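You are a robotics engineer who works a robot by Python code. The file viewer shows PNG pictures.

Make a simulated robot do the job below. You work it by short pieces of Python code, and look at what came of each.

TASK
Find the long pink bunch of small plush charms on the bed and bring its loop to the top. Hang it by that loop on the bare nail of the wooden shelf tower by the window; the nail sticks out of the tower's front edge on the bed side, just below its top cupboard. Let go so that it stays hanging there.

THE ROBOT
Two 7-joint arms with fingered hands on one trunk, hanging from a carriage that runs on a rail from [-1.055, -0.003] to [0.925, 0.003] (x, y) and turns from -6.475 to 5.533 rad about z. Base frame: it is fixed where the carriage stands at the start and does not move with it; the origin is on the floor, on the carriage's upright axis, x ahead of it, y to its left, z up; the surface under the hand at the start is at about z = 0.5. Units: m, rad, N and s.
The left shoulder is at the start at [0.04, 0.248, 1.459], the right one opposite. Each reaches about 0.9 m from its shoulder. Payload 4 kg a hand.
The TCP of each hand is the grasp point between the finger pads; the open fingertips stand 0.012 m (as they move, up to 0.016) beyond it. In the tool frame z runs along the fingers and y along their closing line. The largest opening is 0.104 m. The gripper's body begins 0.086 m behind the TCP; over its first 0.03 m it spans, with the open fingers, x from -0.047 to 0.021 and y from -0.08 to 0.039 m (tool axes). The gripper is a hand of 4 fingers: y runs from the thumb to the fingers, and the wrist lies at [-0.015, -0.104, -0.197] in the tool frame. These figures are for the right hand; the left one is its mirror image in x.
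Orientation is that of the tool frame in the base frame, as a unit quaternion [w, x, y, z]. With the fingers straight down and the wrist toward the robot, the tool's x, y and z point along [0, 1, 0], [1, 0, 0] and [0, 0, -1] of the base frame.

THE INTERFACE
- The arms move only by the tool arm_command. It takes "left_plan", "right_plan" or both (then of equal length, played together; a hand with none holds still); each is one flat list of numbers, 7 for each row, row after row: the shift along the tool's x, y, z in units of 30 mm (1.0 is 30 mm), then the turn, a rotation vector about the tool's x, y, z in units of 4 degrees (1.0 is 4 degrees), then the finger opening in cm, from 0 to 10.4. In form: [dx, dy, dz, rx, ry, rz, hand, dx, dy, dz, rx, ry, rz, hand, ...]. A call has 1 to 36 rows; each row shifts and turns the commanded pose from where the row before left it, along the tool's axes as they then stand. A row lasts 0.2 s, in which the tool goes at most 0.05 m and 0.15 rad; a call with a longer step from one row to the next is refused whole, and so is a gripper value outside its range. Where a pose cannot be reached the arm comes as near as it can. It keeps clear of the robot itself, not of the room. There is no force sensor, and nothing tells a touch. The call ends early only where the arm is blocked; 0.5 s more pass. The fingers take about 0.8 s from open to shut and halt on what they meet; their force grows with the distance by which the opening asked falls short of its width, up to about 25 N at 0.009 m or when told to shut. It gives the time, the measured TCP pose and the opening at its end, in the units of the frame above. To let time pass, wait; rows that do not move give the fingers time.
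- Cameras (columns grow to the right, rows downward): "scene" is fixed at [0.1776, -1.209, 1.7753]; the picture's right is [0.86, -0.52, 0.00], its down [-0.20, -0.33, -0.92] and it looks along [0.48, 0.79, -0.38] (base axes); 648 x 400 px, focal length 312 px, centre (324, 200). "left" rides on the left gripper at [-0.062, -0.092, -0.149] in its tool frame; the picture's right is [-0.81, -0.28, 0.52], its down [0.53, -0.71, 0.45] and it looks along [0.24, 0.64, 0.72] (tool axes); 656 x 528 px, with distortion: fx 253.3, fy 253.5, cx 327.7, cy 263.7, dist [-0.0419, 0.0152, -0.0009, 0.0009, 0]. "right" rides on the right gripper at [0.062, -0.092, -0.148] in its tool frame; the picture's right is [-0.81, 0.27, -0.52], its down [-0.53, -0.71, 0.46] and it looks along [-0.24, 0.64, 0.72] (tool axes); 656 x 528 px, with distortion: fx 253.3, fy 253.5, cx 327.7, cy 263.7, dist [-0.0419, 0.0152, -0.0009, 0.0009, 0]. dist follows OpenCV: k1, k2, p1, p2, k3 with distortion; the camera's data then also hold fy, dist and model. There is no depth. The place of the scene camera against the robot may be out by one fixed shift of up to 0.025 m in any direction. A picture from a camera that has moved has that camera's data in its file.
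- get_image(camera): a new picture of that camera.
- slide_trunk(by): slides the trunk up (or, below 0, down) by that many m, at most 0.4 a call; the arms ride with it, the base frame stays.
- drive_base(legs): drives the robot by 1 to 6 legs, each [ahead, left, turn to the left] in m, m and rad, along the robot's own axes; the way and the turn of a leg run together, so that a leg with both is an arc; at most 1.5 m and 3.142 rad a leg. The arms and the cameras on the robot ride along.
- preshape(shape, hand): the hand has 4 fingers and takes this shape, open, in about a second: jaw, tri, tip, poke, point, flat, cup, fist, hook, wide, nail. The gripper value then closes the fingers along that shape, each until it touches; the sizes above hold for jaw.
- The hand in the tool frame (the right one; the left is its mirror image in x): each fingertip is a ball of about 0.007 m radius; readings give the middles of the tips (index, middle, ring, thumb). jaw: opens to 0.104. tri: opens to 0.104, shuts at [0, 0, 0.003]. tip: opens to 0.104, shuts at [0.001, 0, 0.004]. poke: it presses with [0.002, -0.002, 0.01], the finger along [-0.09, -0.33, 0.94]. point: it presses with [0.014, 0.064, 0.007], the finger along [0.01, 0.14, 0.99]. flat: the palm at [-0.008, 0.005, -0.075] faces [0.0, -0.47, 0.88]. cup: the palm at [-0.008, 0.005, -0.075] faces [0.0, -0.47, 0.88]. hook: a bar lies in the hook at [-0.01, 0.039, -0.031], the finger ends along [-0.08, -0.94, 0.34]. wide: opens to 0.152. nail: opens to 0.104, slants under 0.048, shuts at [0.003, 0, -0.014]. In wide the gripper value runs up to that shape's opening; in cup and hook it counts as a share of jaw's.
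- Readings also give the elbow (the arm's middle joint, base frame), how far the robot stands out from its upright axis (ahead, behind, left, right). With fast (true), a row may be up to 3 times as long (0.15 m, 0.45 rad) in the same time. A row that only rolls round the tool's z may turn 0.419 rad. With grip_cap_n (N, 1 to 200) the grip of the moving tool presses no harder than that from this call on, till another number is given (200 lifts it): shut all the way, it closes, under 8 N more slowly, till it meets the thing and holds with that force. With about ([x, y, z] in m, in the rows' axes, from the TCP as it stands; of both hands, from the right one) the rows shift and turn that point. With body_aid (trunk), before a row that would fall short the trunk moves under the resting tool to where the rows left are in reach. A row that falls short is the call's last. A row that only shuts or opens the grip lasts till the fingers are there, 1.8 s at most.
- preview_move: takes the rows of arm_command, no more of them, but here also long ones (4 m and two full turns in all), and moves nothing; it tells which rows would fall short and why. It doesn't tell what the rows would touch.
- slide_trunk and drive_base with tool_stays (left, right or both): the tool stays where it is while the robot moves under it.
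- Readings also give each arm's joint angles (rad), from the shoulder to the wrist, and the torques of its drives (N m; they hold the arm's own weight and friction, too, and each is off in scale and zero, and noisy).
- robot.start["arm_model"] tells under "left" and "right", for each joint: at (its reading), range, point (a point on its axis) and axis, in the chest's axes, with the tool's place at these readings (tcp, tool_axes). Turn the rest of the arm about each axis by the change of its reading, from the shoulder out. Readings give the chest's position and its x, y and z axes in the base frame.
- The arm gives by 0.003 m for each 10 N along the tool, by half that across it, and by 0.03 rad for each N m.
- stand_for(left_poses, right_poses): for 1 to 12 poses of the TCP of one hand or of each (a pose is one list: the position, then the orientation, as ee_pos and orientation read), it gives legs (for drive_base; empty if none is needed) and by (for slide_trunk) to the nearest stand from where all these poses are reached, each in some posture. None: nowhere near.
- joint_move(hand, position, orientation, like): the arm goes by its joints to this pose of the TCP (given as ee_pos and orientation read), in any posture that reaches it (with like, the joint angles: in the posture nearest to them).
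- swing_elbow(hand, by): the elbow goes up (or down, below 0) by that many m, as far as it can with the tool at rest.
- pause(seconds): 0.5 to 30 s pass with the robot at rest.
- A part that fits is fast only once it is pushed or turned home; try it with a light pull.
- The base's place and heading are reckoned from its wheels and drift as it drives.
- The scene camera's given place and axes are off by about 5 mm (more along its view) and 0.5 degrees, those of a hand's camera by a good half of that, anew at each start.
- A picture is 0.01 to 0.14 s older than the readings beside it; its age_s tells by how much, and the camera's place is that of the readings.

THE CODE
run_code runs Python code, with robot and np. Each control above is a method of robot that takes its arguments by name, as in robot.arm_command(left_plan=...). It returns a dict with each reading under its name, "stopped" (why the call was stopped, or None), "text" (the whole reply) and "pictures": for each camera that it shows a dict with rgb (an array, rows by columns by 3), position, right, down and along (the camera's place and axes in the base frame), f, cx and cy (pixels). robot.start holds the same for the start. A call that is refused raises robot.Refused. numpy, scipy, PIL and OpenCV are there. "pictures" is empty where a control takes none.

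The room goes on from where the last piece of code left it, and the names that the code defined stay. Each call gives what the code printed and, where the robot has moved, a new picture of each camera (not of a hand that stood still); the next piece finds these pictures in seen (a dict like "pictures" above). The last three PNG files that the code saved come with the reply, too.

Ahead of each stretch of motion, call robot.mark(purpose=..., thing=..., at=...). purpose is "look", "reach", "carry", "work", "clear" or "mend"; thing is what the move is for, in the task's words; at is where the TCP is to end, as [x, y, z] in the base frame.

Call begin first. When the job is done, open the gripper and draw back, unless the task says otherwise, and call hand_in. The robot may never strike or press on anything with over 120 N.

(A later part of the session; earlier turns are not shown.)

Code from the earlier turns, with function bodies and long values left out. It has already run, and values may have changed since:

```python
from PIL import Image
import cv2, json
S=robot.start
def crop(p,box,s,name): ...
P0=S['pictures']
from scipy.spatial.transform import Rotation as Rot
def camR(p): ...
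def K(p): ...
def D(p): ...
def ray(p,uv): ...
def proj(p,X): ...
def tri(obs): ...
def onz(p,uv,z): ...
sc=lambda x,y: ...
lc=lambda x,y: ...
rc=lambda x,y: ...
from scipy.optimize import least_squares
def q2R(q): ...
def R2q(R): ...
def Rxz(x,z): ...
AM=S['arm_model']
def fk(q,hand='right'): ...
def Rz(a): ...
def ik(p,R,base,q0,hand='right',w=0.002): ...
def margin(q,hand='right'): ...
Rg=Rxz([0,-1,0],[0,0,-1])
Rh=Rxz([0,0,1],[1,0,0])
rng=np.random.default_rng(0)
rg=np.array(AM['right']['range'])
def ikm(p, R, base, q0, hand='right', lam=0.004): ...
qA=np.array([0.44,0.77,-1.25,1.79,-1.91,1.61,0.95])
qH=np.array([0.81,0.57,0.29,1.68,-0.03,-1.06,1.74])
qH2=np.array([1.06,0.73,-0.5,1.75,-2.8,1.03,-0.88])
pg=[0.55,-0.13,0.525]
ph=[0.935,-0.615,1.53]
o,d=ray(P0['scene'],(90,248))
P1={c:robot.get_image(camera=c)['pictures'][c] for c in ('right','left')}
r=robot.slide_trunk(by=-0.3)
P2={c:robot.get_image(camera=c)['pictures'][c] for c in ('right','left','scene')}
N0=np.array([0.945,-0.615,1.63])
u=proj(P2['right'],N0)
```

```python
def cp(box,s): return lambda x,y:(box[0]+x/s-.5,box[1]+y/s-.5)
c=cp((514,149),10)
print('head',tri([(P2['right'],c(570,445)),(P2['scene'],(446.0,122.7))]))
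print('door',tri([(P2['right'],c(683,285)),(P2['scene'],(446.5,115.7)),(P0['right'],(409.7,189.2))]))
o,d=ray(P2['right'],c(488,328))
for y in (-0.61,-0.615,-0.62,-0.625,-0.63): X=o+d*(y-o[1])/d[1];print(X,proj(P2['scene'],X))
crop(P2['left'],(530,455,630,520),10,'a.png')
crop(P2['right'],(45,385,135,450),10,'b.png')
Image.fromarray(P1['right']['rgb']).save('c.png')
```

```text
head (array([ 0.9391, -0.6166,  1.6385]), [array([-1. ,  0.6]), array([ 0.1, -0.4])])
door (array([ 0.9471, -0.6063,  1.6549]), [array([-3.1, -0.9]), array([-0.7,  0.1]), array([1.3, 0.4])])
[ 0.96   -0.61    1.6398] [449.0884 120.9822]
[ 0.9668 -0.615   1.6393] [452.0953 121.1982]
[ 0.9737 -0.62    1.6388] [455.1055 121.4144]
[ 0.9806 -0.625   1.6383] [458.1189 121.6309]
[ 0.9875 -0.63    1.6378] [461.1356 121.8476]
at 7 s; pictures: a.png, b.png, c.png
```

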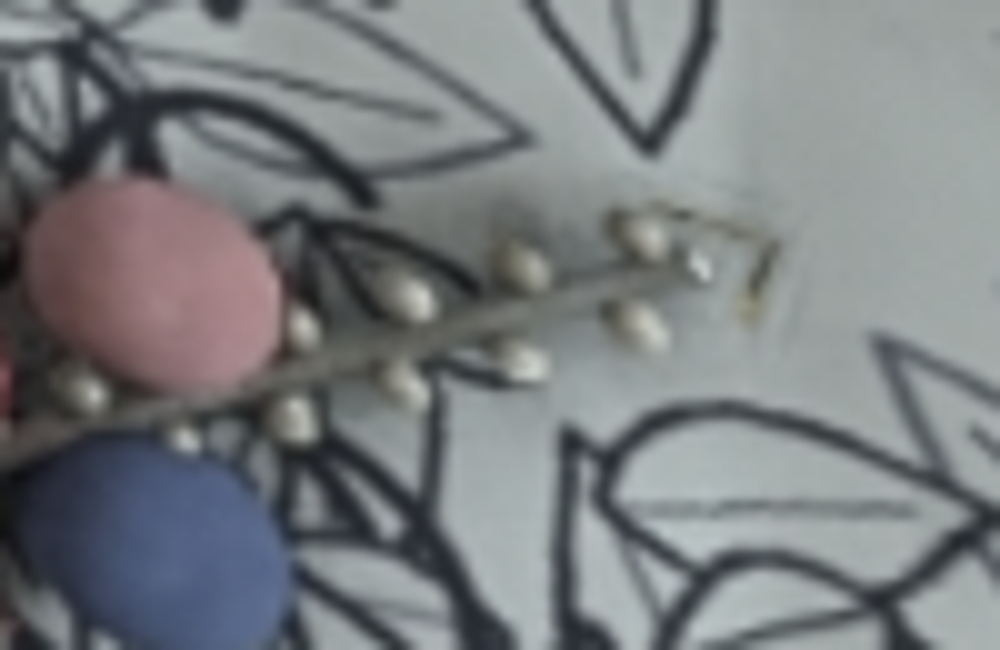

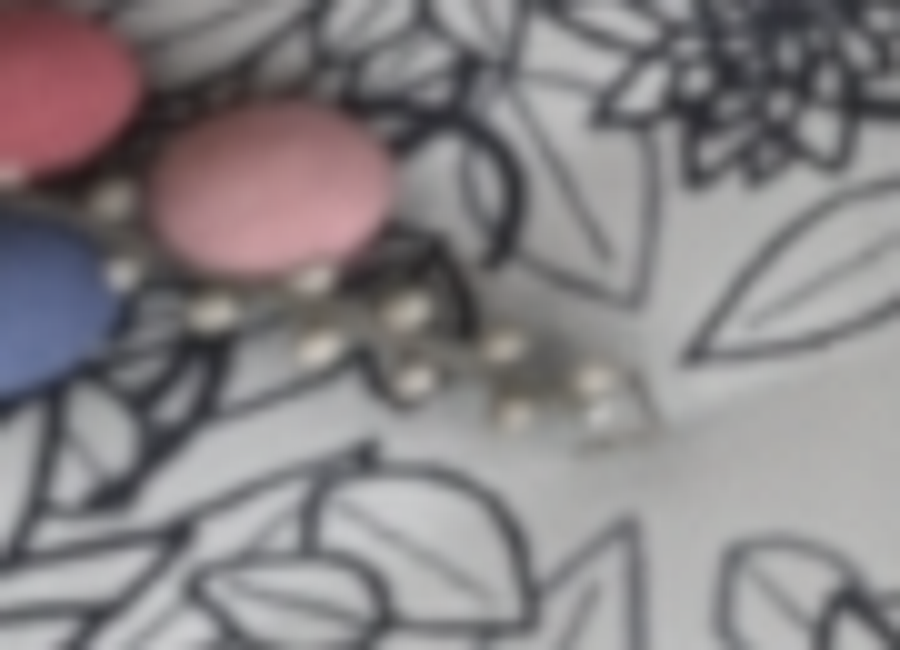

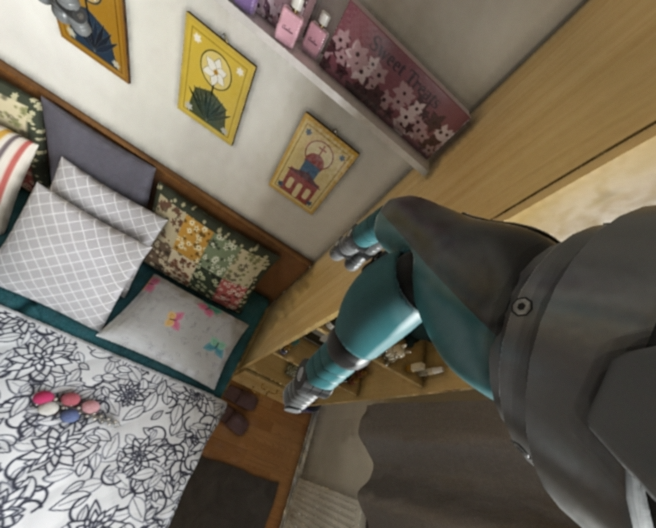

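```python
from scipy.spatial.transform import Slerp
last=r
def pose(r=None):
    r=r or last;return np.array(r['right_ee_pos']),q2R(r['right_orientation'])
def rows_from(p,R,poses,grips):
    out=[]
    for (p1,R1),g in zip(poses,grips):
        out+=list(R.T@(p1-p)/0.03)+list(np.degrees(Rot.from_matrix(R.T@R1).as_rotvec())/4)+[g]
        p,R=p1,R1
    return [float(x) for x in out]
def ease(n,k=0.25):
    t=(np.arange(n)+.5)/n;v=np.minimum(1,np.minimum(t,1-t)/k+0.15);s=np.cumsum(v);return s/s[-1]
def line(p,R,p1,R1,n,rv=None,k=0.25):
    rv=Rot.from_matrix(R.T@R1).as_rotvec() if rv is None else np.array(rv)
    return [(p+(np.array(p1)-p)*s,R@Rot.from_rotvec(rv*s).as_matrix()) for s in ease(n,k)]
def baseof(r): return (r['chest position'][0],r['robot x, y, heading'][2],r['chest position'][2])
def simpath(poses,r=None):
    r=r or last;q=np.array(r['right_joint angles']);b=baseof(r)
    for p,R in poses:
        q,e=ikm(p,R,b,q,lam=0.0008);pts=(Rz(b[1])@fk(q)[2].T).T+[b[0],0,b[2]]
        print(p.round(3),round(e,4),q.round(2),'el',pts[3].round(2),'wr',pts[5].round(2))
c=cp((530,455),10);c2=cp((45,385),10)
for n,a,b in [('tip',(778,243),(660,432)),('pink',(152,285),(272,190)),('endbead',(697,263),(598,413))]:
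    print(n,tri([(P2['left'],c(*a)),(P2['right'],c2(*b))]),onz(P2['left'],c(*a),0.525),onz(P2['right'],c2(*b),0.525))
p,R=pose()
pl=np.array([0.54,-0.15,0.68])
path=line(p,R,pl,Rg,30,rv=[0,0,np.pi],k=0.15)
rows=rows_from(p,R,path,[10.4]*30)
print(robot.preview_move(right_plan=rows)['text'])
simpath(path[::3]+[path[-1]])
```

```text
tip (array([ 0.5331, -0.2551,  0.5594]), [array([-0.5, -1.8]), array([-1.5,  0.9])]) [ 0.5241 -0.2576  0.525 ] [ 0.5344 -0.2543  0.525 ]
pink (array([ 0.5529, -0.1238,  0.5491]), [array([-0.3, -1.7]), array([-1.7,  0.8])]) [ 0.5461 -0.1219  0.525 ] [ 0.5552 -0.1211  0.525 ]
endbead (array([ 0.5323, -0.2373,  0.5563]), [array([-0.5, -1.7]), array([-1.3,  0.8])]) [ 0.5242 -0.239   0.525 ] [ 0.5335 -0.236   0.525 ]
right hand would fall short: row 15, 16, 17, 18, 19, 20, 21, 22, 23, 24, 25, 26, 27, 29 (row 15: joint 4 at its end (1 is at the shoulder); short by 0.021 m and 0.07 rad; another posture of the arm reaches the last pose; with body_aid the robot looks for a place from which the rows are in reach)
right fingertips at the last pose, as now bent (base frame): [[0.482, -0.156, 0.677], [0.481, -0.139, 0.676], [0.481, -0.122, 0.68], [0.599, -0.149, 0.678]]
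[ 0.686 -0.403  1.509] 0.0 [ 0.    2.35  0.95  1.13 -1.08  1.93 -2.9 ] el [ 0.41 -0.46  1.4 ] wr [ 0.58 -0.42  1.71]
[ 0.674 -0.383  1.442] 0.0 [ 0.21  2.25  0.74  1.54 -1.1   1.84 -2.53] el [ 0.36 -0.49  1.38] wr [ 0.57 -0.37  1.64]
[ 0.658 -0.354  1.349] 0.0 [ 0.44  2.28  0.49  1.95 -1.11  1.77 -2.04] el [ 0.32 -0.49  1.37] wr [ 0.56 -0.3   1.55]
[ 0.641 -0.325  1.255] 0.0 [ 0.44  2.31  0.44  2.26 -1.09  1.79 -1.5 ] el [ 0.32 -0.48  1.38] wr [ 0.57 -0.25  1.45]
[ 0.625 -0.297  1.161] 0.0 [ 0.22  2.35  0.54  2.46 -1.02  1.8  -0.9 ] el [ 0.36 -0.47  1.4 ] wr [ 0.59 -0.2   1.36]
[ 0.608 -0.268  1.067] 0.0083 [-0.13  2.5   0.62  2.51 -0.91  1.66 -0.33] el [ 0.45 -0.43  1.42] wr [ 0.62 -0.16  1.27]
[ 0.592 -0.24   0.973] 0.0045 [-0.58  2.55  0.71  2.51 -0.95  1.53  0.24] el [ 0.56 -0.41  1.38] wr [ 0.63 -0.14  1.17]
[ 0.575 -0.211  0.879] 0.0 [-0.99  2.57  0.75  2.44 -1.08  1.37  0.69] el [ 0.64 -0.41  1.29] wr [ 0.64 -0.13  1.08]
[ 0.559 -0.182  0.786] 0.0251 [-1.15  2.57  0.6   2.36 -1.15  1.03  0.89] el [ 0.65 -0.41  1.25] wr [ 0.65 -0.16  1.  ]
[ 0.544 -0.157  0.703] 0.0735 [-1.15  2.57  0.37  2.35 -1.1   0.62  0.93] el [ 0.65 -0.41  1.25] wr [ 0.63 -0.21  0.96]
[ 0.54 -0.15  0.68] 0.09 [-1.15  2.57  0.32  2.35 -1.07  0.53  0.93] el [ 0.65 -0.42  1.24] wr [ 0.63 -0.22  0.95]
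at 7 s; pictures: scene
```

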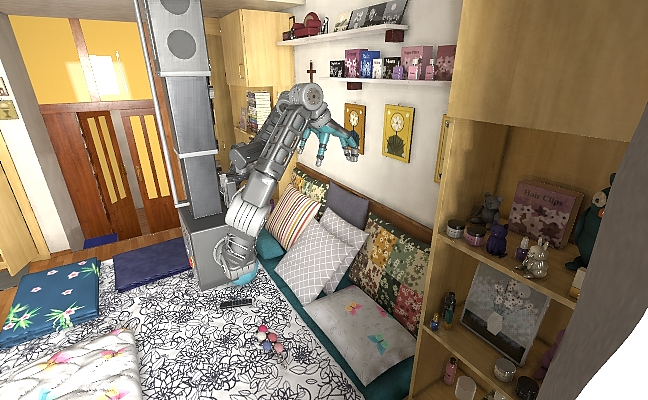

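```python
b=baseof(last);q0=np.array(last['right_joint angles'])
pl=np.array([0.54,-0.17,0.66])
qL,e=ikm(pl,Rg,b,qA);print(qL,e)
W=lambda X,b:(Rz(b[1])@np.atleast_2d(X).T).T+[b[0],0,b[2]]
for s in np.linspace(0,1,11):
    t,Rr,pts=fk(q0+(qL-q0)*s);pts=W(pts,b);t=W(t,b)[0]
    d=(pl-p)/np.linalg.norm(pl-p);off=np.linalg.norm(np.cross(t-p,d))
    print(round(s,1),t.round(2),round(off,2),'z',Rr[:,2].round(2),'el',pts[3].round(2),'wr',pts[5].round(2))
def bez(p,pc,p1,R,rv,n,k=0.15,rs=lambda s:s):
    return [((1-s)**2*p+2*s*(1-s)*np.array(pc)+s*s*np.array(p1),R@Rot.from_rotvec(np.array(rv)*rs(s)).as_matrix()) for s in ease(n,k)]
path=bez(p,[0.78,-0.5,0.85],pl,R,[0,0,np.pi],32)
rows=rows_from(p,R,path,[10.4]*len(path));print(np.abs(np.array(rows).reshape(-1,7)).max(0))
print(robot.preview_move(right_plan=rows)['text'])
simpath(path[::3]+[path[-1]])
```

```text
[ 0.9502  0.825  -1.8395  2.039  -1.6694  1.3386  1.2253] 2.6526049274682502e-05
0.0 [ 0.69 -0.41  1.52] 0.0 z [-0.  0. -1.] el [ 0.39 -0.44  1.42] wr [ 0.58 -0.42  1.71]
0.1 [ 0.71 -0.5   1.44] 0.11 z [-0.    0.32 -0.95] el [ 0.38 -0.48  1.38] wr [ 0.61 -0.52  1.64]
0.2 [ 0.73 -0.57  1.34] 0.21 z [ 0.09  0.54 -0.83] el [ 0.37 -0.52  1.34] wr [ 0.65 -0.6   1.54]
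0.3 [ 0.76 -0.6   1.21] 0.29 z [ 0.22  0.65 -0.73] el [ 0.38 -0.55  1.28] wr [ 0.68 -0.65  1.42]
0.4 [ 0.77 -0.6   1.08] 0.34 z [ 0.32  0.66 -0.68] el [ 0.39 -0.57  1.23] wr [ 0.72 -0.66  1.29]
0.5 [ 0.78 -0.56  0.95] 0.34 z [ 0.36  0.62 -0.7 ] el [ 0.41 -0.57  1.18] wr [ 0.76 -0.62  1.16]
0.6 [ 0.77 -0.48  0.84] 0.31 z [ 0.33  0.55 -0.77] el [ 0.44 -0.57  1.13] wr [ 0.78 -0.55  1.05]
0.7 [ 0.74 -0.38  0.76] 0.25 z [ 0.25  0.46 -0.85] el [ 0.47 -0.55  1.08] wr [ 0.78 -0.44  0.97]
0.8 [ 0.69 -0.29  0.7 ] 0.17 z [ 0.15  0.34 -0.93] el [ 0.51 -0.53  1.05] wr [ 0.76 -0.33  0.91]
0.9 [ 0.62 -0.21  0.67] 0.09 z [ 0.06  0.19 -0.98] el [ 0.54 -0.5   1.03] wr [ 0.71 -0.23  0.87]
1.0 [ 0.54 -0.17  0.66] 0.0 z [-0.  0. -1.] el [ 0.58 -0.47  1.01] wr [ 0.64 -0.15  0.86]
[ 0.8031  0.3026  1.4499  0.      0.      1.5771 10.4   ]
right hand would fall short: row 25, 26, 27, 28, 29, 30, 31 (row 25: joint 1, 2 at its end (1 is at the shoulder); short by 0.019 m and 0.07 rad; another posture of the arm reaches the last pose; with body_aid the robot looks for a place from which the rows are in reach)
right fingertips at the last pose, as now bent (base frame): [[0.482, -0.175, 0.658], [0.481, -0.158, 0.657], [0.481, -0.141, 0.661], [0.599, -0.169, 0.659]]
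[ 0.689 -0.407  1.505] 0.0 [-0.    2.34  0.95  1.14 -1.09  1.92 -2.9 ] el [ 0.41 -0.46  1.4 ] wr [ 0.58 -0.42  1.7 ]
[ 0.7   -0.418  1.414] 0.0 [ 0.21  2.17  0.69  1.57 -1.17  1.78 -2.6 ] el [ 0.37 -0.51  1.36] wr [ 0.59 -0.41  1.61]
[ 0.71  -0.426  1.287] 0.0 [ 0.49  2.12  0.23  1.99 -1.31  1.63 -2.17] el [ 0.33 -0.52  1.33] wr [ 0.61 -0.38  1.48]
[ 0.713 -0.425  1.17 ] 0.0 [ 0.5   2.12 -0.    2.27 -1.49  1.58 -1.68] el [ 0.33 -0.53  1.32] wr [ 0.64 -0.35  1.37]
[ 0.709 -0.414  1.065] 0.0 [ 0.22  2.13 -0.01  2.41 -1.63  1.59 -1.13] el [ 0.38 -0.52  1.33] wr [ 0.66 -0.32  1.26]
[ 0.697 -0.394  0.969] 0.0 [-0.26  2.15  0.16  2.42 -1.66  1.6  -0.58] el [ 0.46 -0.52  1.33] wr [ 0.68 -0.29  1.17]
[ 0.678 -0.364  0.884] 0.0 [-0.7   2.27  0.33  2.35 -1.57  1.52 -0.1 ] el [ 0.55 -0.49  1.31] wr [ 0.7  -0.26  1.08]
[ 0.651 -0.326  0.81 ] 0.0 [-1.02  2.39  0.45  2.24 -1.45  1.38  0.28] el [ 0.61 -0.46  1.26] wr [ 0.7  -0.23  1.01]
[ 0.617 -0.277  0.746] 0.0114 [-1.15  2.57  0.4   2.18 -1.26  1.07  0.54] el [ 0.65 -0.41  1.25] wr [ 0.69 -0.22  0.95]
[ 0.576 -0.22   0.693] 0.0575 [-1.15  2.57  0.3   2.25 -1.15  0.73  0.73] el [ 0.65 -0.42  1.24] wr [ 0.66 -0.23  0.94]
[ 0.544 -0.176  0.663] 0.0912 [-1.15  2.57  0.26  2.32 -1.08  0.52  0.86] el [ 0.65 -0.42  1.24] wr [ 0.63 -0.24  0.94]
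[ 0.54 -0.17  0.66] 0.0956 [-1.15  2.57  0.25  2.33 -1.07  0.49  0.87] el [ 0.65 -0.42  1.24] wr [ 0.63 -0.24  0.94]
at 7 s; pictures: scene
```

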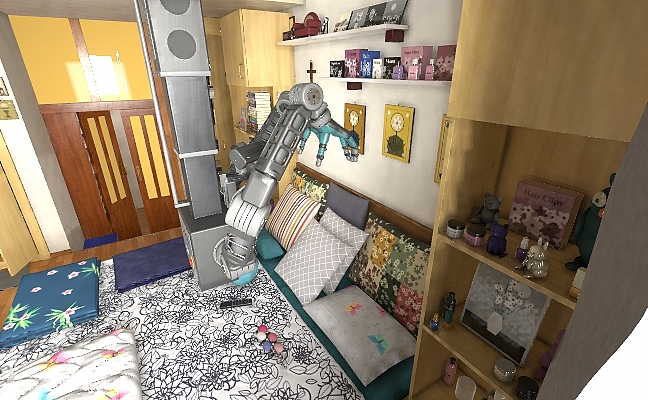

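```python
def jpath(q0,q1,b,n,p0=None,R0=None,p1=None,R1=None,k=0.15):
    ss=np.linspace(0,1,301);PP=[];RR=[]
    for s in ss:
        t,Rr,_=fk(q0+(q1-q0)*s);PP.append(W(t,b)[0]);RR.append(Rz(b[1])@Rr)
    PP=np.array(PP)
    if p0 is not None:
        PP=PP+np.outer(1-ss,p0-PP[0])+np.outer(ss,p1-PP[-1])
        a=Rot.from_matrix(R0@RR[0].T).as_rotvec();c_=Rot.from_matrix(R1@RR[-1].T).as_rotvec()
        RR=[Rot.from_rotvec(a*(1-s)+c_*s).as_matrix()@Rr for s,Rr in zip(ss,RR)]
    d=[max(np.linalg.norm(PP[i+1]-PP[i])/0.05,Rot.from_matrix(RR[i].T@RR[i+1]).magnitude()/0.15) for i in range(300)]
    L=np.r_[0,np.cumsum(d)];print('min rows',L[-1])
    sl=Slerp(ss,Rot.from_matrix(np.array(RR)));out=[]
    for e_ in ease(n,k):
        s=min(1,np.interp(e_*L[-1],L,ss));out.append((np.array([np.interp(s,ss,PP[:,j]) for j in range(3)]),sl(s).as_matrix()))
    return out
def stepmax(rows):
    A=np.array(rows).reshape(-1,7);return np.linalg.norm(A[:,:3],axis=1).max()*0.03,np.radians(np.linalg.norm(A[:,3:6],axis=1).max()*4)
qL2,e=ik(pl,Rg,b,np.array([0.75,0.8,-1.6,2.0,-1.8,1.4,1.2]));print(qL2,e)
path=jpath(q0,qL2,b,36,p,R,pl,Rg,k=0.1)
rows=rows_from(p,R,path,[10.4]*len(path));print(stepmax(rows))
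print(robot.preview_move(right_plan=rows)['text'])
for pp,RR in path[::4]:
    print(pp.round(2),'cam',(pp+RR@[0.062,-0.092,-0.148]).round(2),'fing',(pp+RR@[0,0.07,0]).round(2),'thumb',(pp+RR@[0,-0.07,0]).round(2))
simpath(path[::4]+[path[-1]])
```

```text
[ 0.7505  0.8465 -1.618   2.0392 -1.7545  1.4637  1.2074] 1.4162159681290103e-06
min rows 28.296183346619923
(np.float64(0.042344251246922676), np.float64(0.12707786933974613))
every row is in reach
right fingertips at the last pose, as now bent (base frame): [[0.482, -0.175, 0.657], [0.481, -0.158, 0.656], [0.481, -0.141, 0.66], [0.599, -0.169, 0.658]]
[ 0.69 -0.41  1.51] cam [ 0.6  -0.35  1.66] fing [ 0.76 -0.41  1.51] thumb [ 0.62 -0.41  1.51]
[ 0.71 -0.47  1.46] cam [ 0.65 -0.42  1.63] fing [ 0.77 -0.5   1.45] thumb [ 0.64 -0.45  1.47]
[ 0.73 -0.54  1.37] cam [ 0.71 -0.51  1.55] fing [ 0.77 -0.59  1.35] thumb [ 0.68 -0.49  1.4 ]
[ 0.75 -0.59  1.26] cam [ 0.76 -0.6   1.44] fing [ 0.77 -0.64  1.22] thumb [ 0.73 -0.54  1.3 ]
[ 0.77 -0.6   1.11] cam [ 0.8  -0.65  1.28] fing [ 0.75 -0.65  1.06] thumb [ 0.78 -0.56  1.16]
[ 0.77 -0.56  0.95] cam [ 0.82 -0.65  1.1 ] fing [ 0.73 -0.6   0.9 ] thumb [ 0.81 -0.53  0.99]
[ 0.75 -0.47  0.81] cam [ 0.81 -0.57  0.95] fing [ 0.69 -0.49  0.78] thumb [ 0.81 -0.45  0.84]
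[ 0.69 -0.34  0.71] cam [ 0.77 -0.44  0.85] fing [ 0.62 -0.35  0.7 ] thumb [ 0.76 -0.33  0.72]
[ 0.6  -0.21  0.66] cam [ 0.69 -0.29  0.81] fing [ 0.53 -0.22  0.66] thumb [ 0.67 -0.21  0.67]
[ 0.689 -0.411  1.513] 0.0 [-0.02  2.36  0.96  1.07 -1.08  1.94 -2.92] el [ 0.41 -0.46  1.41] wr [ 0.58 -0.43  1.71]
[ 0.706 -0.475  1.459] 0.0 [ 0.06  2.24  0.73  1.14 -1.1   1.9  -2.63] el [ 0.4  -0.49  1.38] wr [ 0.61 -0.5   1.66]
[ 0.728 -0.541  1.373] 0.0 [ 0.2   2.17  0.33  1.23 -1.06  1.79 -2.3 ] el [ 0.38 -0.51  1.35] wr [ 0.64 -0.57  1.58]
[ 0.749 -0.59   1.257] 0.0 [ 0.28  2.11 -0.03  1.32 -1.02  1.67 -1.93] el [ 0.37 -0.53  1.33] wr [ 0.68 -0.63  1.47]
[ 0.765 -0.604  1.111] 0.0 [ 0.22  2.04 -0.28  1.43 -1.    1.54 -1.49] el [ 0.39 -0.54  1.3 ] wr [ 0.72 -0.65  1.32]
[ 0.768 -0.563  0.948] 0.0 [-0.08  1.93 -0.26  1.56 -1.02  1.4  -0.99] el [ 0.43 -0.55  1.26] wr [ 0.76 -0.62  1.16]
[ 0.746 -0.471  0.809] 0.0 [ 0.54  1.44 -0.8   1.68 -1.44  1.6  -0.34] el [ 0.44 -0.57  1.11] wr [ 0.78 -0.52  1.02]
[ 0.692 -0.344  0.712] 0.0 [ 0.85  1.24 -1.39  1.82 -1.49  1.47  0.24] el [ 0.49 -0.55  1.07] wr [ 0.76 -0.38  0.92]
[ 0.596 -0.215  0.664] 0.0 [ 1.    0.96 -1.79  1.97 -1.58  1.34  0.9 ] el [ 0.56 -0.5   1.04] wr [ 0.69 -0.22  0.86]
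[ 0.54 -0.17  0.66] 0.0 [ 0.95  0.82 -1.84  2.04 -1.67  1.34  1.23] el [ 0.58 -0.47  1.01] wr [ 0.64 -0.15  0.86]
at 7 s; pictures: scene
```

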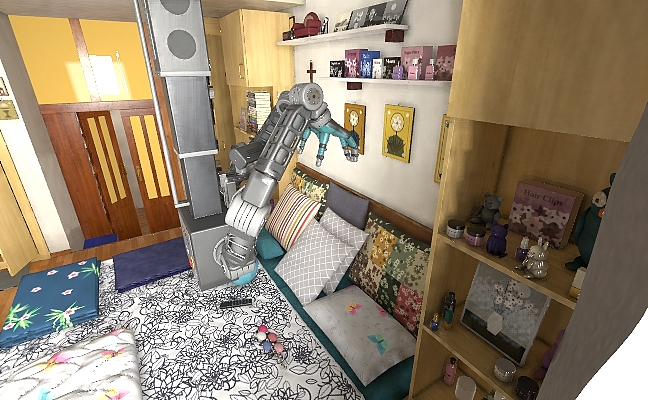

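```python
robot.mark(purpose="reach",thing="pink bunch of plush charms",at=[float(x) for x in pl])
last=robot.arm_command(right_plan=rows)
def show(r):
    print('stopped',r['stopped'],'p',r['right_ee_pos'],'q',r['right_orientation'],'w',r['right_width'])
    print('j',r['right_joint angles'],'el',r['right_elbow'],'chest',r['chest position'],r['robot x, y, heading'])
    print('tips',r['right_fingertips'])
show(last)
P3={c:robot.get_image(camera=c)['pictures'][c] for c in ('right','left')}
crop(P3['right'],(130,250,400,480),4,'a.png')
```

```text
stopped None p [0.5409, -0.1685, 0.6614] q [0.0, -0.707, 0.707, -0.003] w 0.1034
j [0.234, 0.754, -1.042, 2.04, -2.007, 1.792, 1.107] el [0.4605, -0.4478, 0.9142] chest [0.3478, 0.0006, 1.1589] [0.3452, 0.002, 0.003]
tips [[0.0056, 0.0584, 0.0032], [-0.011, 0.0589, 0.0036], [-0.0285, 0.0588, -0.0004], [-0.0005, -0.0587, 0.0022]]
at 14 s; pictures: scene, right, a.png
```

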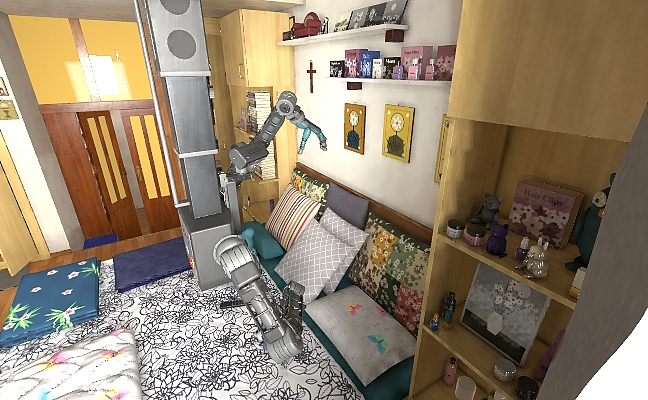

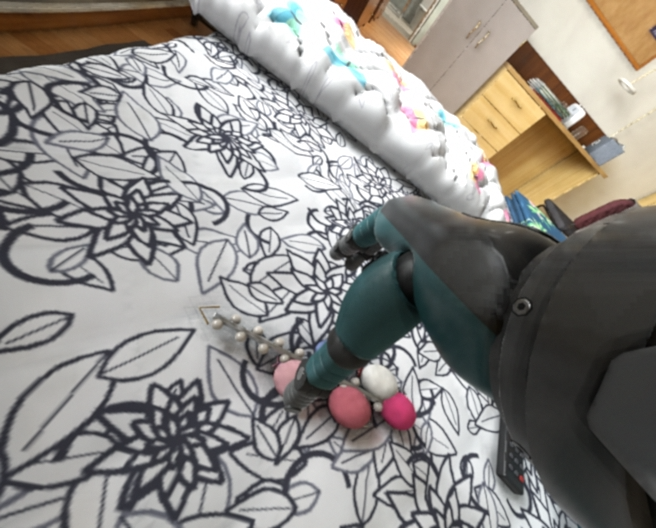

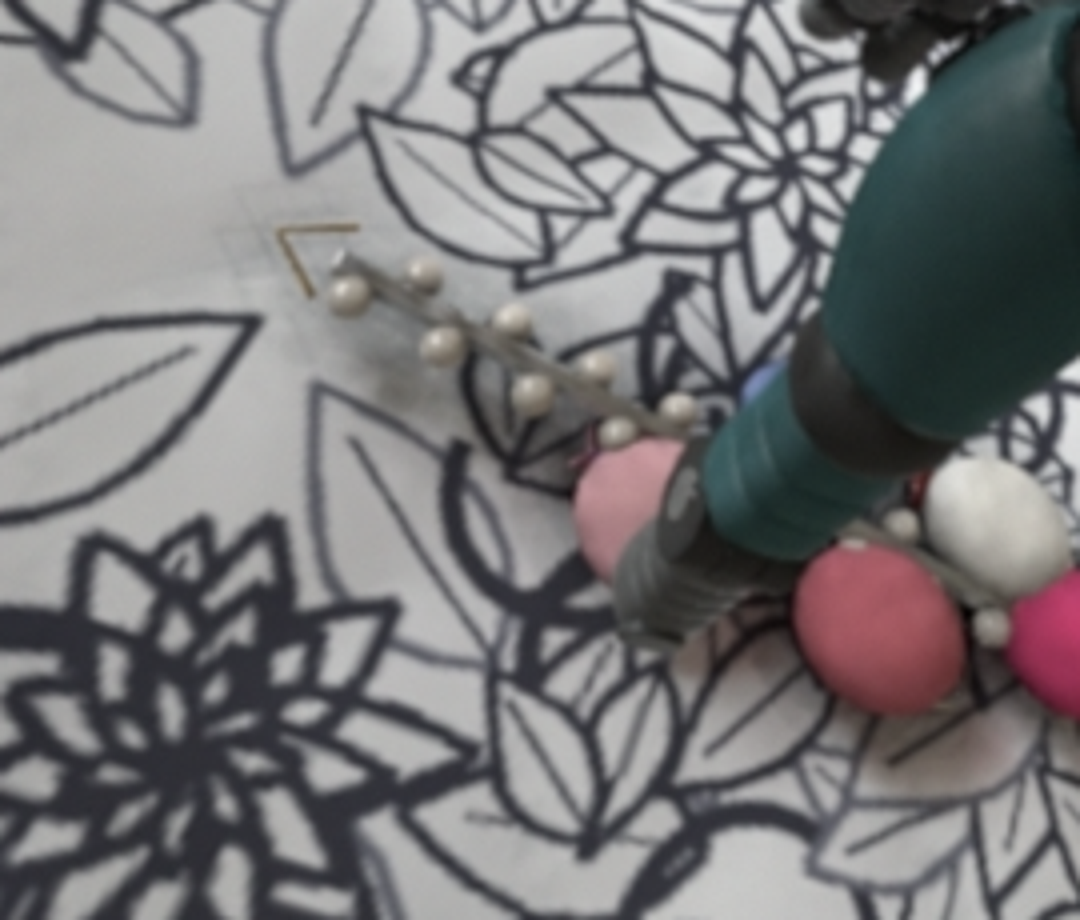

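```python
crop(P3['right'],(185,290,245,345),16,'a.png')
crop(P2['left'],(580,465,620,500),24,'b.png')
crop(P3['right'],(230,320,430,445),5,'c.png')
```

```text
at 14 s; pictures: a.png, b.png, c.png
```

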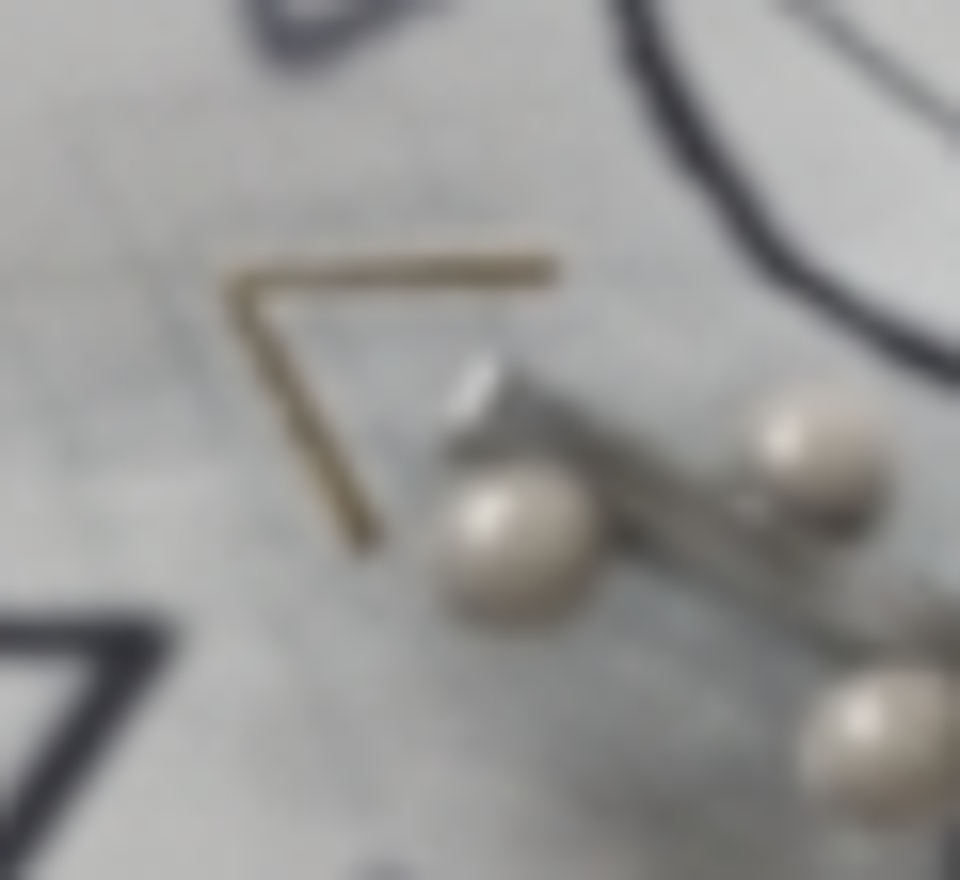

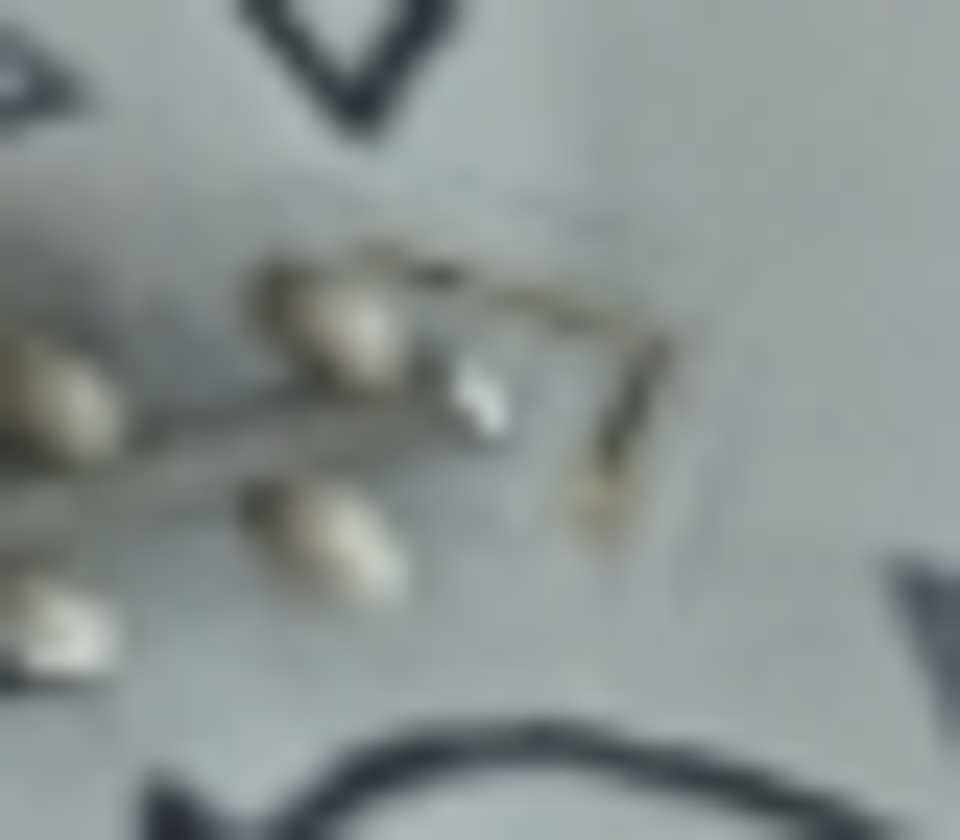

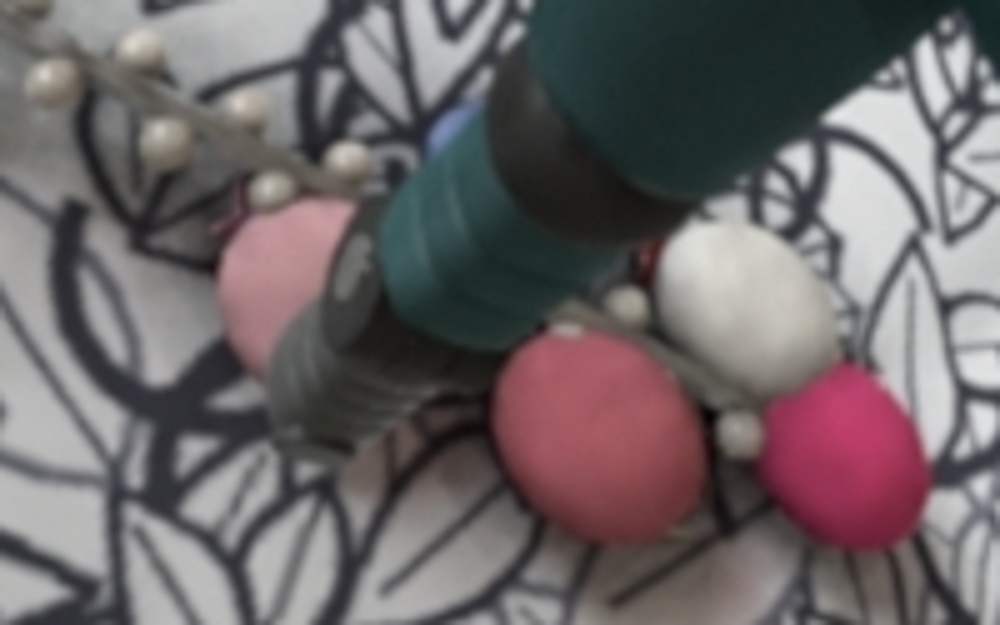

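```python
a=cp((185,290),16);bL=cp((580,465),24);c2=cp((45,385),10);cL=cp((530,455),10);a4=cp((130,250),4)
pts={'apex':(a(235,282),bL(672,345),c2(662,432)),
 'legXminus':(a(557,270),bL(595,520),c2(575,450)),
 'legXplus':(a(365,548),bL(362,250),c2(628,366)),
 'cap':(a(480,405),bL(470,398),c2(598,413)),
 'pearl1+':(a(518,548),bL(335,322),c2(592,381)),
 'pearl1-':(a(820,465),bL(335,540),c2(512,413)),
 'pearl2+':(a4(442,346),cL(520,266),c2(502,347)),
 'pearl2-':(a4(513,322),cL(520,360),c2(415,380)),
 'pearl3+':(a4(533,395),cL(408,298),c2(406,311)),
 'pearl3-':(a4(596,370),cL(402,385),c2(320,346)),
 'pearl4+':(a4(617,433),cL(298,328),c2(313,280)),
 'pearl4-':(a4(679,411),cL(292,418),c2(213,313)),
 'leaftipA(bed)':(a4(258,320),cL(650,152),c2(637,305)),
 'leaftipB(bed)':(a4(362,109),cL(598,490),c2(372,447)),
 'leaftipC(bed)':(a4(293,172),cL(878,340),c2(632,518)),
 'leaftipD(bed)':(a4(318,385),cL(530,138),None)}
for n,(u3,uL,u2) in pts.items():
    X,e=tri([(P3['right'],u3),(P2['left'],uL)]);s=f'{n} L {X} {e}'
    if u2 is not None:
        X,e=tri([(P3['right'],u3),(P2['right'],u2)]);s+=f'  R {X} {e}'
    print(s)
```

```text
apex L [ 0.5184 -0.2584  0.4861] [array([-2.6, -2.6]), array([-2.2, -0.1])]  R [ 0.5336 -0.253   0.5233] [array([-1.9, -0.1]), array([-0.7,  0.1])]
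legXminus L [ 0.5115 -0.2388  0.5029] [array([-2.2, -3.1]), array([-2.5, -0.5])]  R [ 0.5234 -0.2358  0.5267] [array([-1.6, -0.2]), array([-0.6, -0. ])]
legXplus L [ 0.5328 -0.2389  0.4941] [array([-1.7, -3. ]), array([-2.2, -0.6])]  R [ 0.5463 -0.235   0.5301] [array([-0.3, -0. ]), array([-0.1, -0. ])]
cap L [ 0.5208 -0.2377  0.4964] [array([-1.8, -2.9]), array([-2.2, -0.5])]  R [ 0.5331 -0.2348  0.5244] [array([-1.2, -0.2]), array([-0.5, -0. ])]
pearl1+ L [ 0.5308 -0.2302  0.5056] [array([-1.7, -3.8]), array([-2.6, -0.9])]  R [ 0.5395 -0.2276  0.5223] [array([-1.1, -0.2]), array([-0.4, -0.1])]
pearl1- L [ 0.5174 -0.2154  0.5125] [array([-1.6, -4. ]), array([-2.9, -1.1])]  R [ 0.5266 -0.2143  0.5272] [array([-1.7, -0.5]), array([-0.7, -0.2])]
pearl2+ L [ 0.5335 -0.201   0.5161] [array([-0.8, -4.2]), array([-2.6, -1.4])]  R [ 0.5399 -0.2001  0.5239] [array([-1.2, -0.5]), array([-0.5, -0.2])]
pearl2- L [ 0.5182 -0.1864  0.5173] [array([-0.9, -4.1]), array([-2.7, -1.5])]  R [ 0.5266 -0.1868  0.5295] [array([-1.3, -0.7]), array([-0.5, -0.3])]
pearl3+ L [ 0.5356 -0.1727  0.5243] [array([-0.2, -4.9]), array([-2.7, -1.9])]  R [ 0.5404 -0.1718  0.5254] [array([-1.1, -0.8]), array([-0.4, -0.3])]
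pearl3- L [ 0.5207 -0.1586  0.5228] [array([-0.4, -4.4]), array([-2.6, -1.8])]  R [ 0.527  -0.1594  0.529 ] [array([-1.2, -1.1]), array([-0.4, -0.5])]
pearl4+ L [ 0.5354 -0.1456  0.5263] [array([ 0. , -4.1]), array([-2.1, -1.7])]  R [ 0.5403 -0.1464  0.53  ] [array([-0.9, -1. ]), array([-0.3, -0.4])]
pearl4- L [ 0.521  -0.1307  0.5263] [array([-0.2, -4.4]), array([-2.4, -1.9])]  R [ 0.5261 -0.131   0.5292] [array([-0.8, -1. ]), array([-0.2, -0.5])]
leaftipA(bed) L [ 0.5383 -0.2493  0.4697] [array([-1.9, -3.3]), array([-2.4, -0.6])]  R [ 0.5649 -0.2356  0.571 ] [array([ 7.5, -0.6]), array([ 2.5, -0.5])]
leaftipB(bed) L [ 0.4985 -0.2176  0.5441] [array([27.7, 14.1]), array([13.8, -4.7])]  R [ 0.5271 -0.2242  0.6218] [array([30.5,  1.8]), array([11.4, -1.6])]
leaftipC(bed) L [ 0.4961 -0.2649  0.4738] [array([-1.8, -1.4]), array([-1.4,  0.1])]  R [ 0.512  -0.2601  0.5096] [array([-1.6, -0.1]), array([-0.6,  0. ])]
leaftipD(bed) L [ 0.5531 -0.2242  0.5011] [array([-0.6, -4.8]), array([-2.7, -1.4])]
at 14 s; pictures: none, as the robot has not moved
```

```python
cmd=(pl.copy(),Rg.copy())
def go(p1,R1,n,g0,g1=None,k=0.3,**kw):
    global cmd,last
    g1=g0 if g1 is None else g1
    path=line(cmd[0],cmd[1],np.array(p1,float),R1,n,k=k)
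    rows=rows_from(cmd[0],cmd[1],path,list(np.linspace(g0,g1,n+1)[1:]))
    last=robot.arm_command(right_plan=rows,**kw);cmd=(np.array(p1,float),R1.copy());show(last);return last
robot.mark(purpose="reach",thing="pink bunch of plush charms",at=[0.534,-0.186,0.525])
go([0.533,-0.187,0.575],Rg,6,10.4,5.0)
P4={c:robot.get_image(camera=c)['pictures'][c] for c in ('right',)}
crop(P4['right'],(160,230,420,470),4,'a.png')
```

```text
stopped None p [0.5335, -0.1872, 0.5765] q [0.0, -0.707, 0.707, -0.001] w 0.0501
j [0.195, 0.721, -1.105, 1.808, -2.096, 1.63, 0.944] el [0.4542, -0.4437, 0.9035] chest [0.3477, 0.0005, 1.1589] [0.3452, 0.002, 0.003]
tips [[0.0066, 0.0332, 0.0037], [-0.011, 0.0337, 0.0042], [-0.0265, 0.0331, 0.0001], [0.0, -0.0298, 0.0041]]
at 16 s; pictures: scene, right, a.png
```

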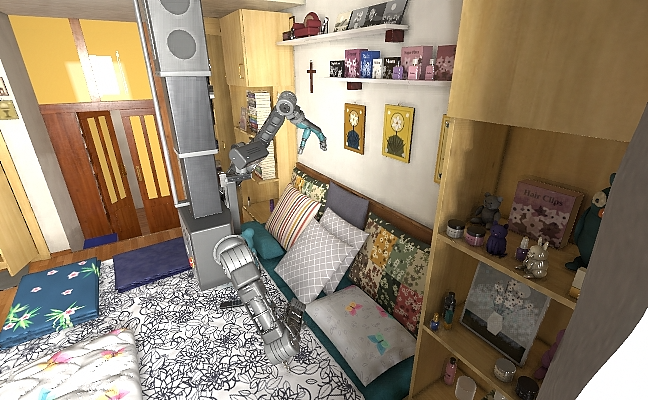

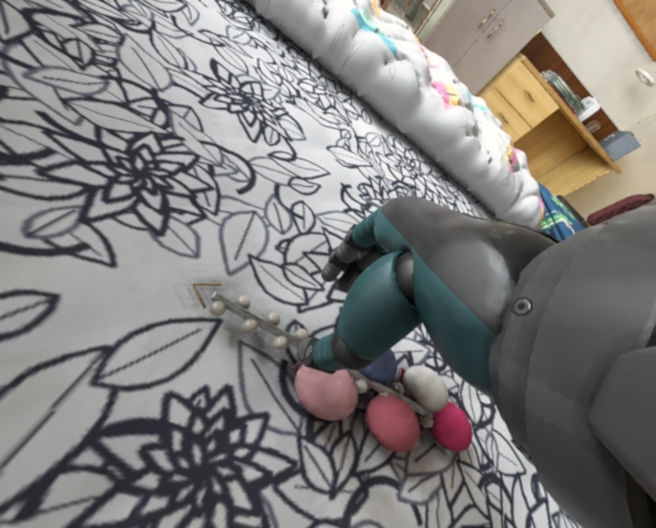

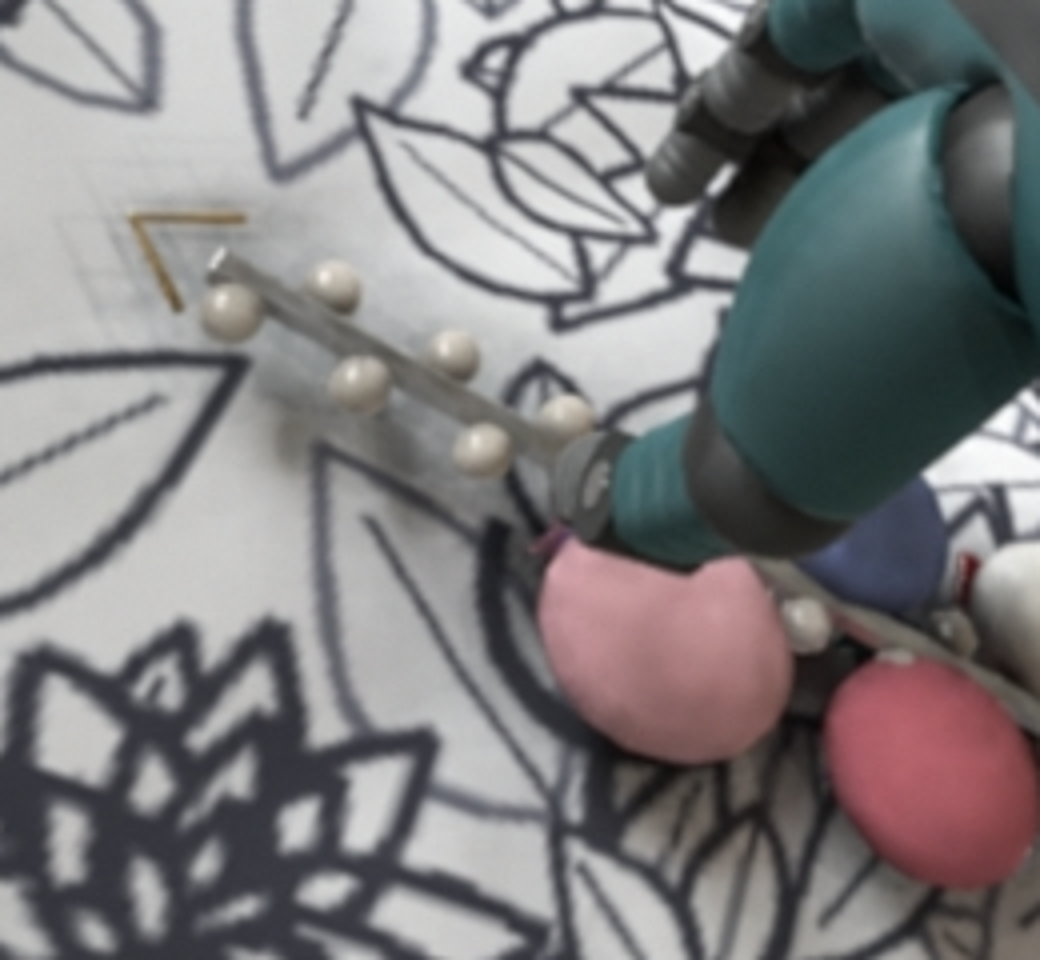

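```python
b4=cp((160,230),4)
u4={'apex':b4(132,217),'legXminus':b4(245,218),'legXplus':b4(180,310),'cap':b4(220,265),'pearl1+':b4(232,312),'pearl1-':b4(336,287),'pearl2+':b4(360,384),'pearl2-':b4(455,355),'pearl3+':b4(482,450),'pearl3-':b4(567,419),
'leaftipA(bed)':b4(245,360),'leaftipB(bed)':b4(358,101),'leaftipC(bed)':b4(280,180),'leaftipD(bed)':b4(321,448)}
for n in u4:
    X,e=tri([(P3['right'],pts[n][0]),(P4['right'],u4[n])]);print(n,X,e)
print('red',tri([(P3['right'],cp((230,320),5)(600,437)),(P4['right'],(392.5,422.7))]))
print('mag',tri([(P3['right'],cp((230,320),5)(845,457)),(P4['right'],(451.5,427))]))
print(P3['right']['position'],P4['right']['position'])
p,R=pose()
for t in last['right_fingertips']: print(proj(P4['right'],p+R@t), (np.array(proj(P4['right'],p+R@t))+.5-[160,230])*4)
crop(P4['right'],(180,270,260,330),12,'a.png')
```

```text
apex [ 0.5928 -0.249   0.6669] [array([-27.7,   7.6]), array([ 56.4, -13.1])]
legXminus [ 0.5496 -0.2458  0.5772] [array([-17.3,  -0.4]), array([24.3,  1.3])]
legXplus [ 0.5999 -0.2421  0.6748] [array([-30.9,   6. ]), array([ 67.6, -11.2])]
cap [ 0.5662 -0.2444  0.5983] [array([-19.4,   0.8]), array([28.8, -0.4])]
pearl1+ [ 0.5702 -0.2396  0.596 ] [array([-19.5,   0.3]), array([28.9,  0.3])]
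pearl1- [ 0.4999 -0.2215  0.4527] [array([-9.5, -3.6]), array([11.5,  4.6])]
pearl2+ [ 0.45   -0.1813  0.2562] [array([-4.2, -3.6]), array([4.7, 4.1])]
pearl2- [ 0.4328 -0.1566  0.2929] [array([-2.9, -3.7]), array([3.2, 4.2])]
pearl3+ [ 0.431  -0.1073  0.2012] [array([-0.9, -2.6]), array([1. , 2.9])]
pearl3- [ 0.4382 -0.1035  0.3029] [array([-0.9, -2.7]), array([1. , 3.1])]
leaftipA(bed) [ 0.5458 -0.2451  0.4908] [array([-0.3, -0.9]), array([0.4, 1.1])]
leaftipB(bed) [ 0.4786 -0.2555  0.5014] [array([-0.8, -0.9]), array([0.9, 1.1])]
leaftipC(bed) [ 0.5044 -0.261   0.4937] [array([-0.4, -0.5]), array([0.5, 0.7])]
leaftipD(bed) [ 0.5524 -0.2207  0.4833] [array([-0.1, -0.5]), array([0. , 0.6])]
red (array([0.5308, 0.028 , 0.4153]), [array([-0.7,  3. ]), array([ 0.6, -3.6])])
mag (array([0.5153, 0.0927, 0.4605]), [array([-0.4,  2.9]), array([ 0.1, -3.4])])
[ 0.6326 -0.2294  0.8088] [ 0.6265 -0.2492  0.7233]
[330.4374 273.6907] [683.7497 176.7628]
[347.5019 284.692 ] [752.0074 220.7678]
[364.9862 292.9012] [821.9449 253.6049]
[312.371  350.0985] [611.4839 482.3941]
at 16 s; pictures: a.png
```

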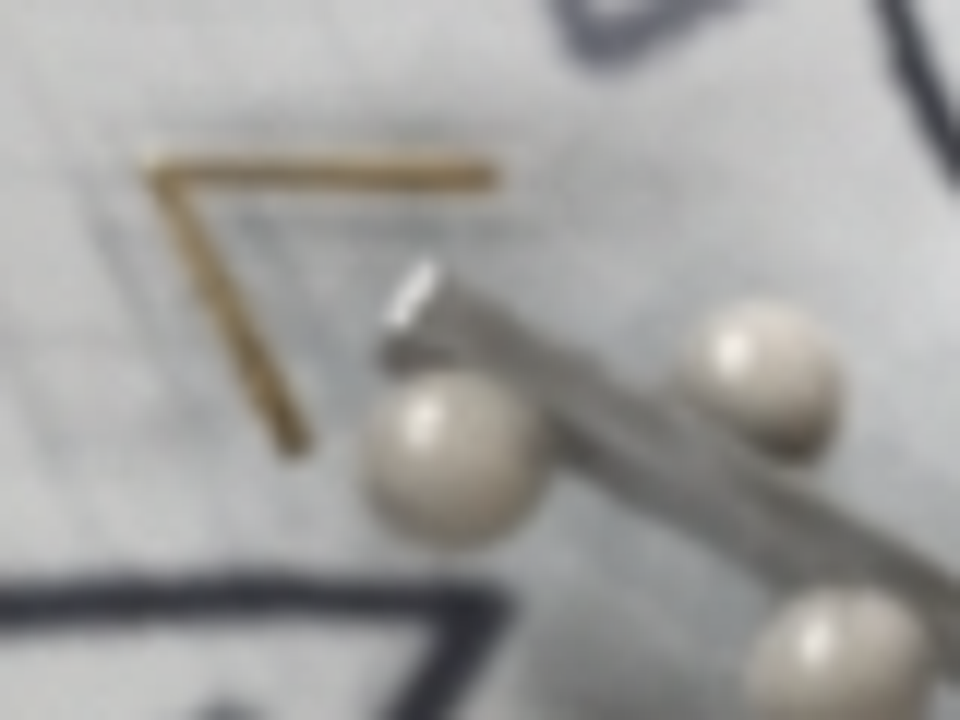

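```python
for n in u4:
    z=0.495 if 'bed' in n else 0.525
    A_=onz(P3['right'],pts[n][0],z);B_=onz(P4['right'],u4[n],z);print(n,A_,B_,(B_-A_)[:2])
for n,u,v in [('red',cp((230,320),5)(600,437),(392.5,422.7)),('mag',cp((230,320),5)(845,457),(451.5,427))]:
    A_=onz(P3['right'],u,.525);B_=onz(P4['right'],v,.525);print(n,A_,B_,(B_-A_)[:2])
def ortho(p,z,x0=0.44,x1=0.64,y0=-0.32,y1=0.08,res=0.0005):
    xs=np.arange(x1,x0,-res);ys=np.arange(y1,y0,-res)
    Y,X=np.meshgrid(ys,xs);Pw=np.stack([X.ravel(),Y.ravel(),np.full(X.size,z)],1)
    uv=proj(p,Pw).astype(np.float32).reshape(X.shape+(2,))
    return cv2.remap(p['rgb'],uv[...,0],uv[...,1],cv2.INTER_CUBIC)
P4b=robot.get_image(camera='right')['pictures']['right']
Image.fromarray(np.vstack([ortho(P2['right'],0.5),ortho(P3['right'],0.5),ortho(P4b,0.5)])).save('a.png')
PL4=robot.get_image(camera='left')['pictures']['left']
crop(PL4,(430,400,656,528),4,'b.png')
```

```text
apex [ 0.5333 -0.2512  0.525 ] [ 0.5433 -0.2784  0.525 ] [ 0.01   -0.0272]
legXminus [ 0.5221 -0.2344  0.525 ] [ 0.532  -0.2614  0.525 ] [ 0.0099 -0.027 ]
legXplus [ 0.5446 -0.2348  0.525 ] [ 0.5545 -0.2614  0.525 ] [ 0.0099 -0.0265]
cap [ 0.5328 -0.2337  0.525 ] [ 0.5431 -0.2601  0.525 ] [ 0.0103 -0.0264]
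pearl1+ [ 0.54   -0.2266  0.525 ] [ 0.5501 -0.2533  0.525 ] [ 0.0101 -0.0267]
pearl1- [ 0.5254 -0.2123  0.525 ] [ 0.5352 -0.2389  0.525 ] [ 0.0099 -0.0266]
pearl2+ [ 0.5401 -0.1989  0.525 ] [ 0.5505 -0.2252  0.525 ] [ 0.0104 -0.0263]
pearl2- [ 0.525  -0.1845  0.525 ] [ 0.5354 -0.2106  0.525 ] [ 0.0104 -0.0261]
pearl3+ [ 0.5405 -0.1703  0.525 ] [ 0.5505 -0.197   0.525 ] [ 0.01   -0.0268]
pearl3- [ 0.5259 -0.1565  0.525 ] [ 0.5357 -0.1823  0.525 ] [ 0.0098 -0.0258]
leaftipA(bed) [ 0.5476 -0.2441  0.495 ] [ 0.5465 -0.246   0.495 ] [-0.0011 -0.0019]
leaftipB(bed) [ 0.4759 -0.2546  0.495 ] [ 0.4737 -0.2571  0.495 ] [-0.0022 -0.0025]
leaftipC(bed) [ 0.5052 -0.2601  0.495 ] [ 0.5047 -0.2617  0.495 ] [-0.0005 -0.0016]
leaftipD(bed) [ 0.5558 -0.2207  0.495 ] [ 0.5556 -0.2224  0.495 ] [-0.0002 -0.0017]
red [ 0.5558 -0.0436  0.525 ] [ 0.5679 -0.0709  0.525 ] [ 0.0122 -0.0273]
mag [0.5334 0.0332 0.525 ] [0.5459 0.0084 0.525 ] [ 0.0125 -0.0248]
at 16 s; pictures: a.png, b.png
```

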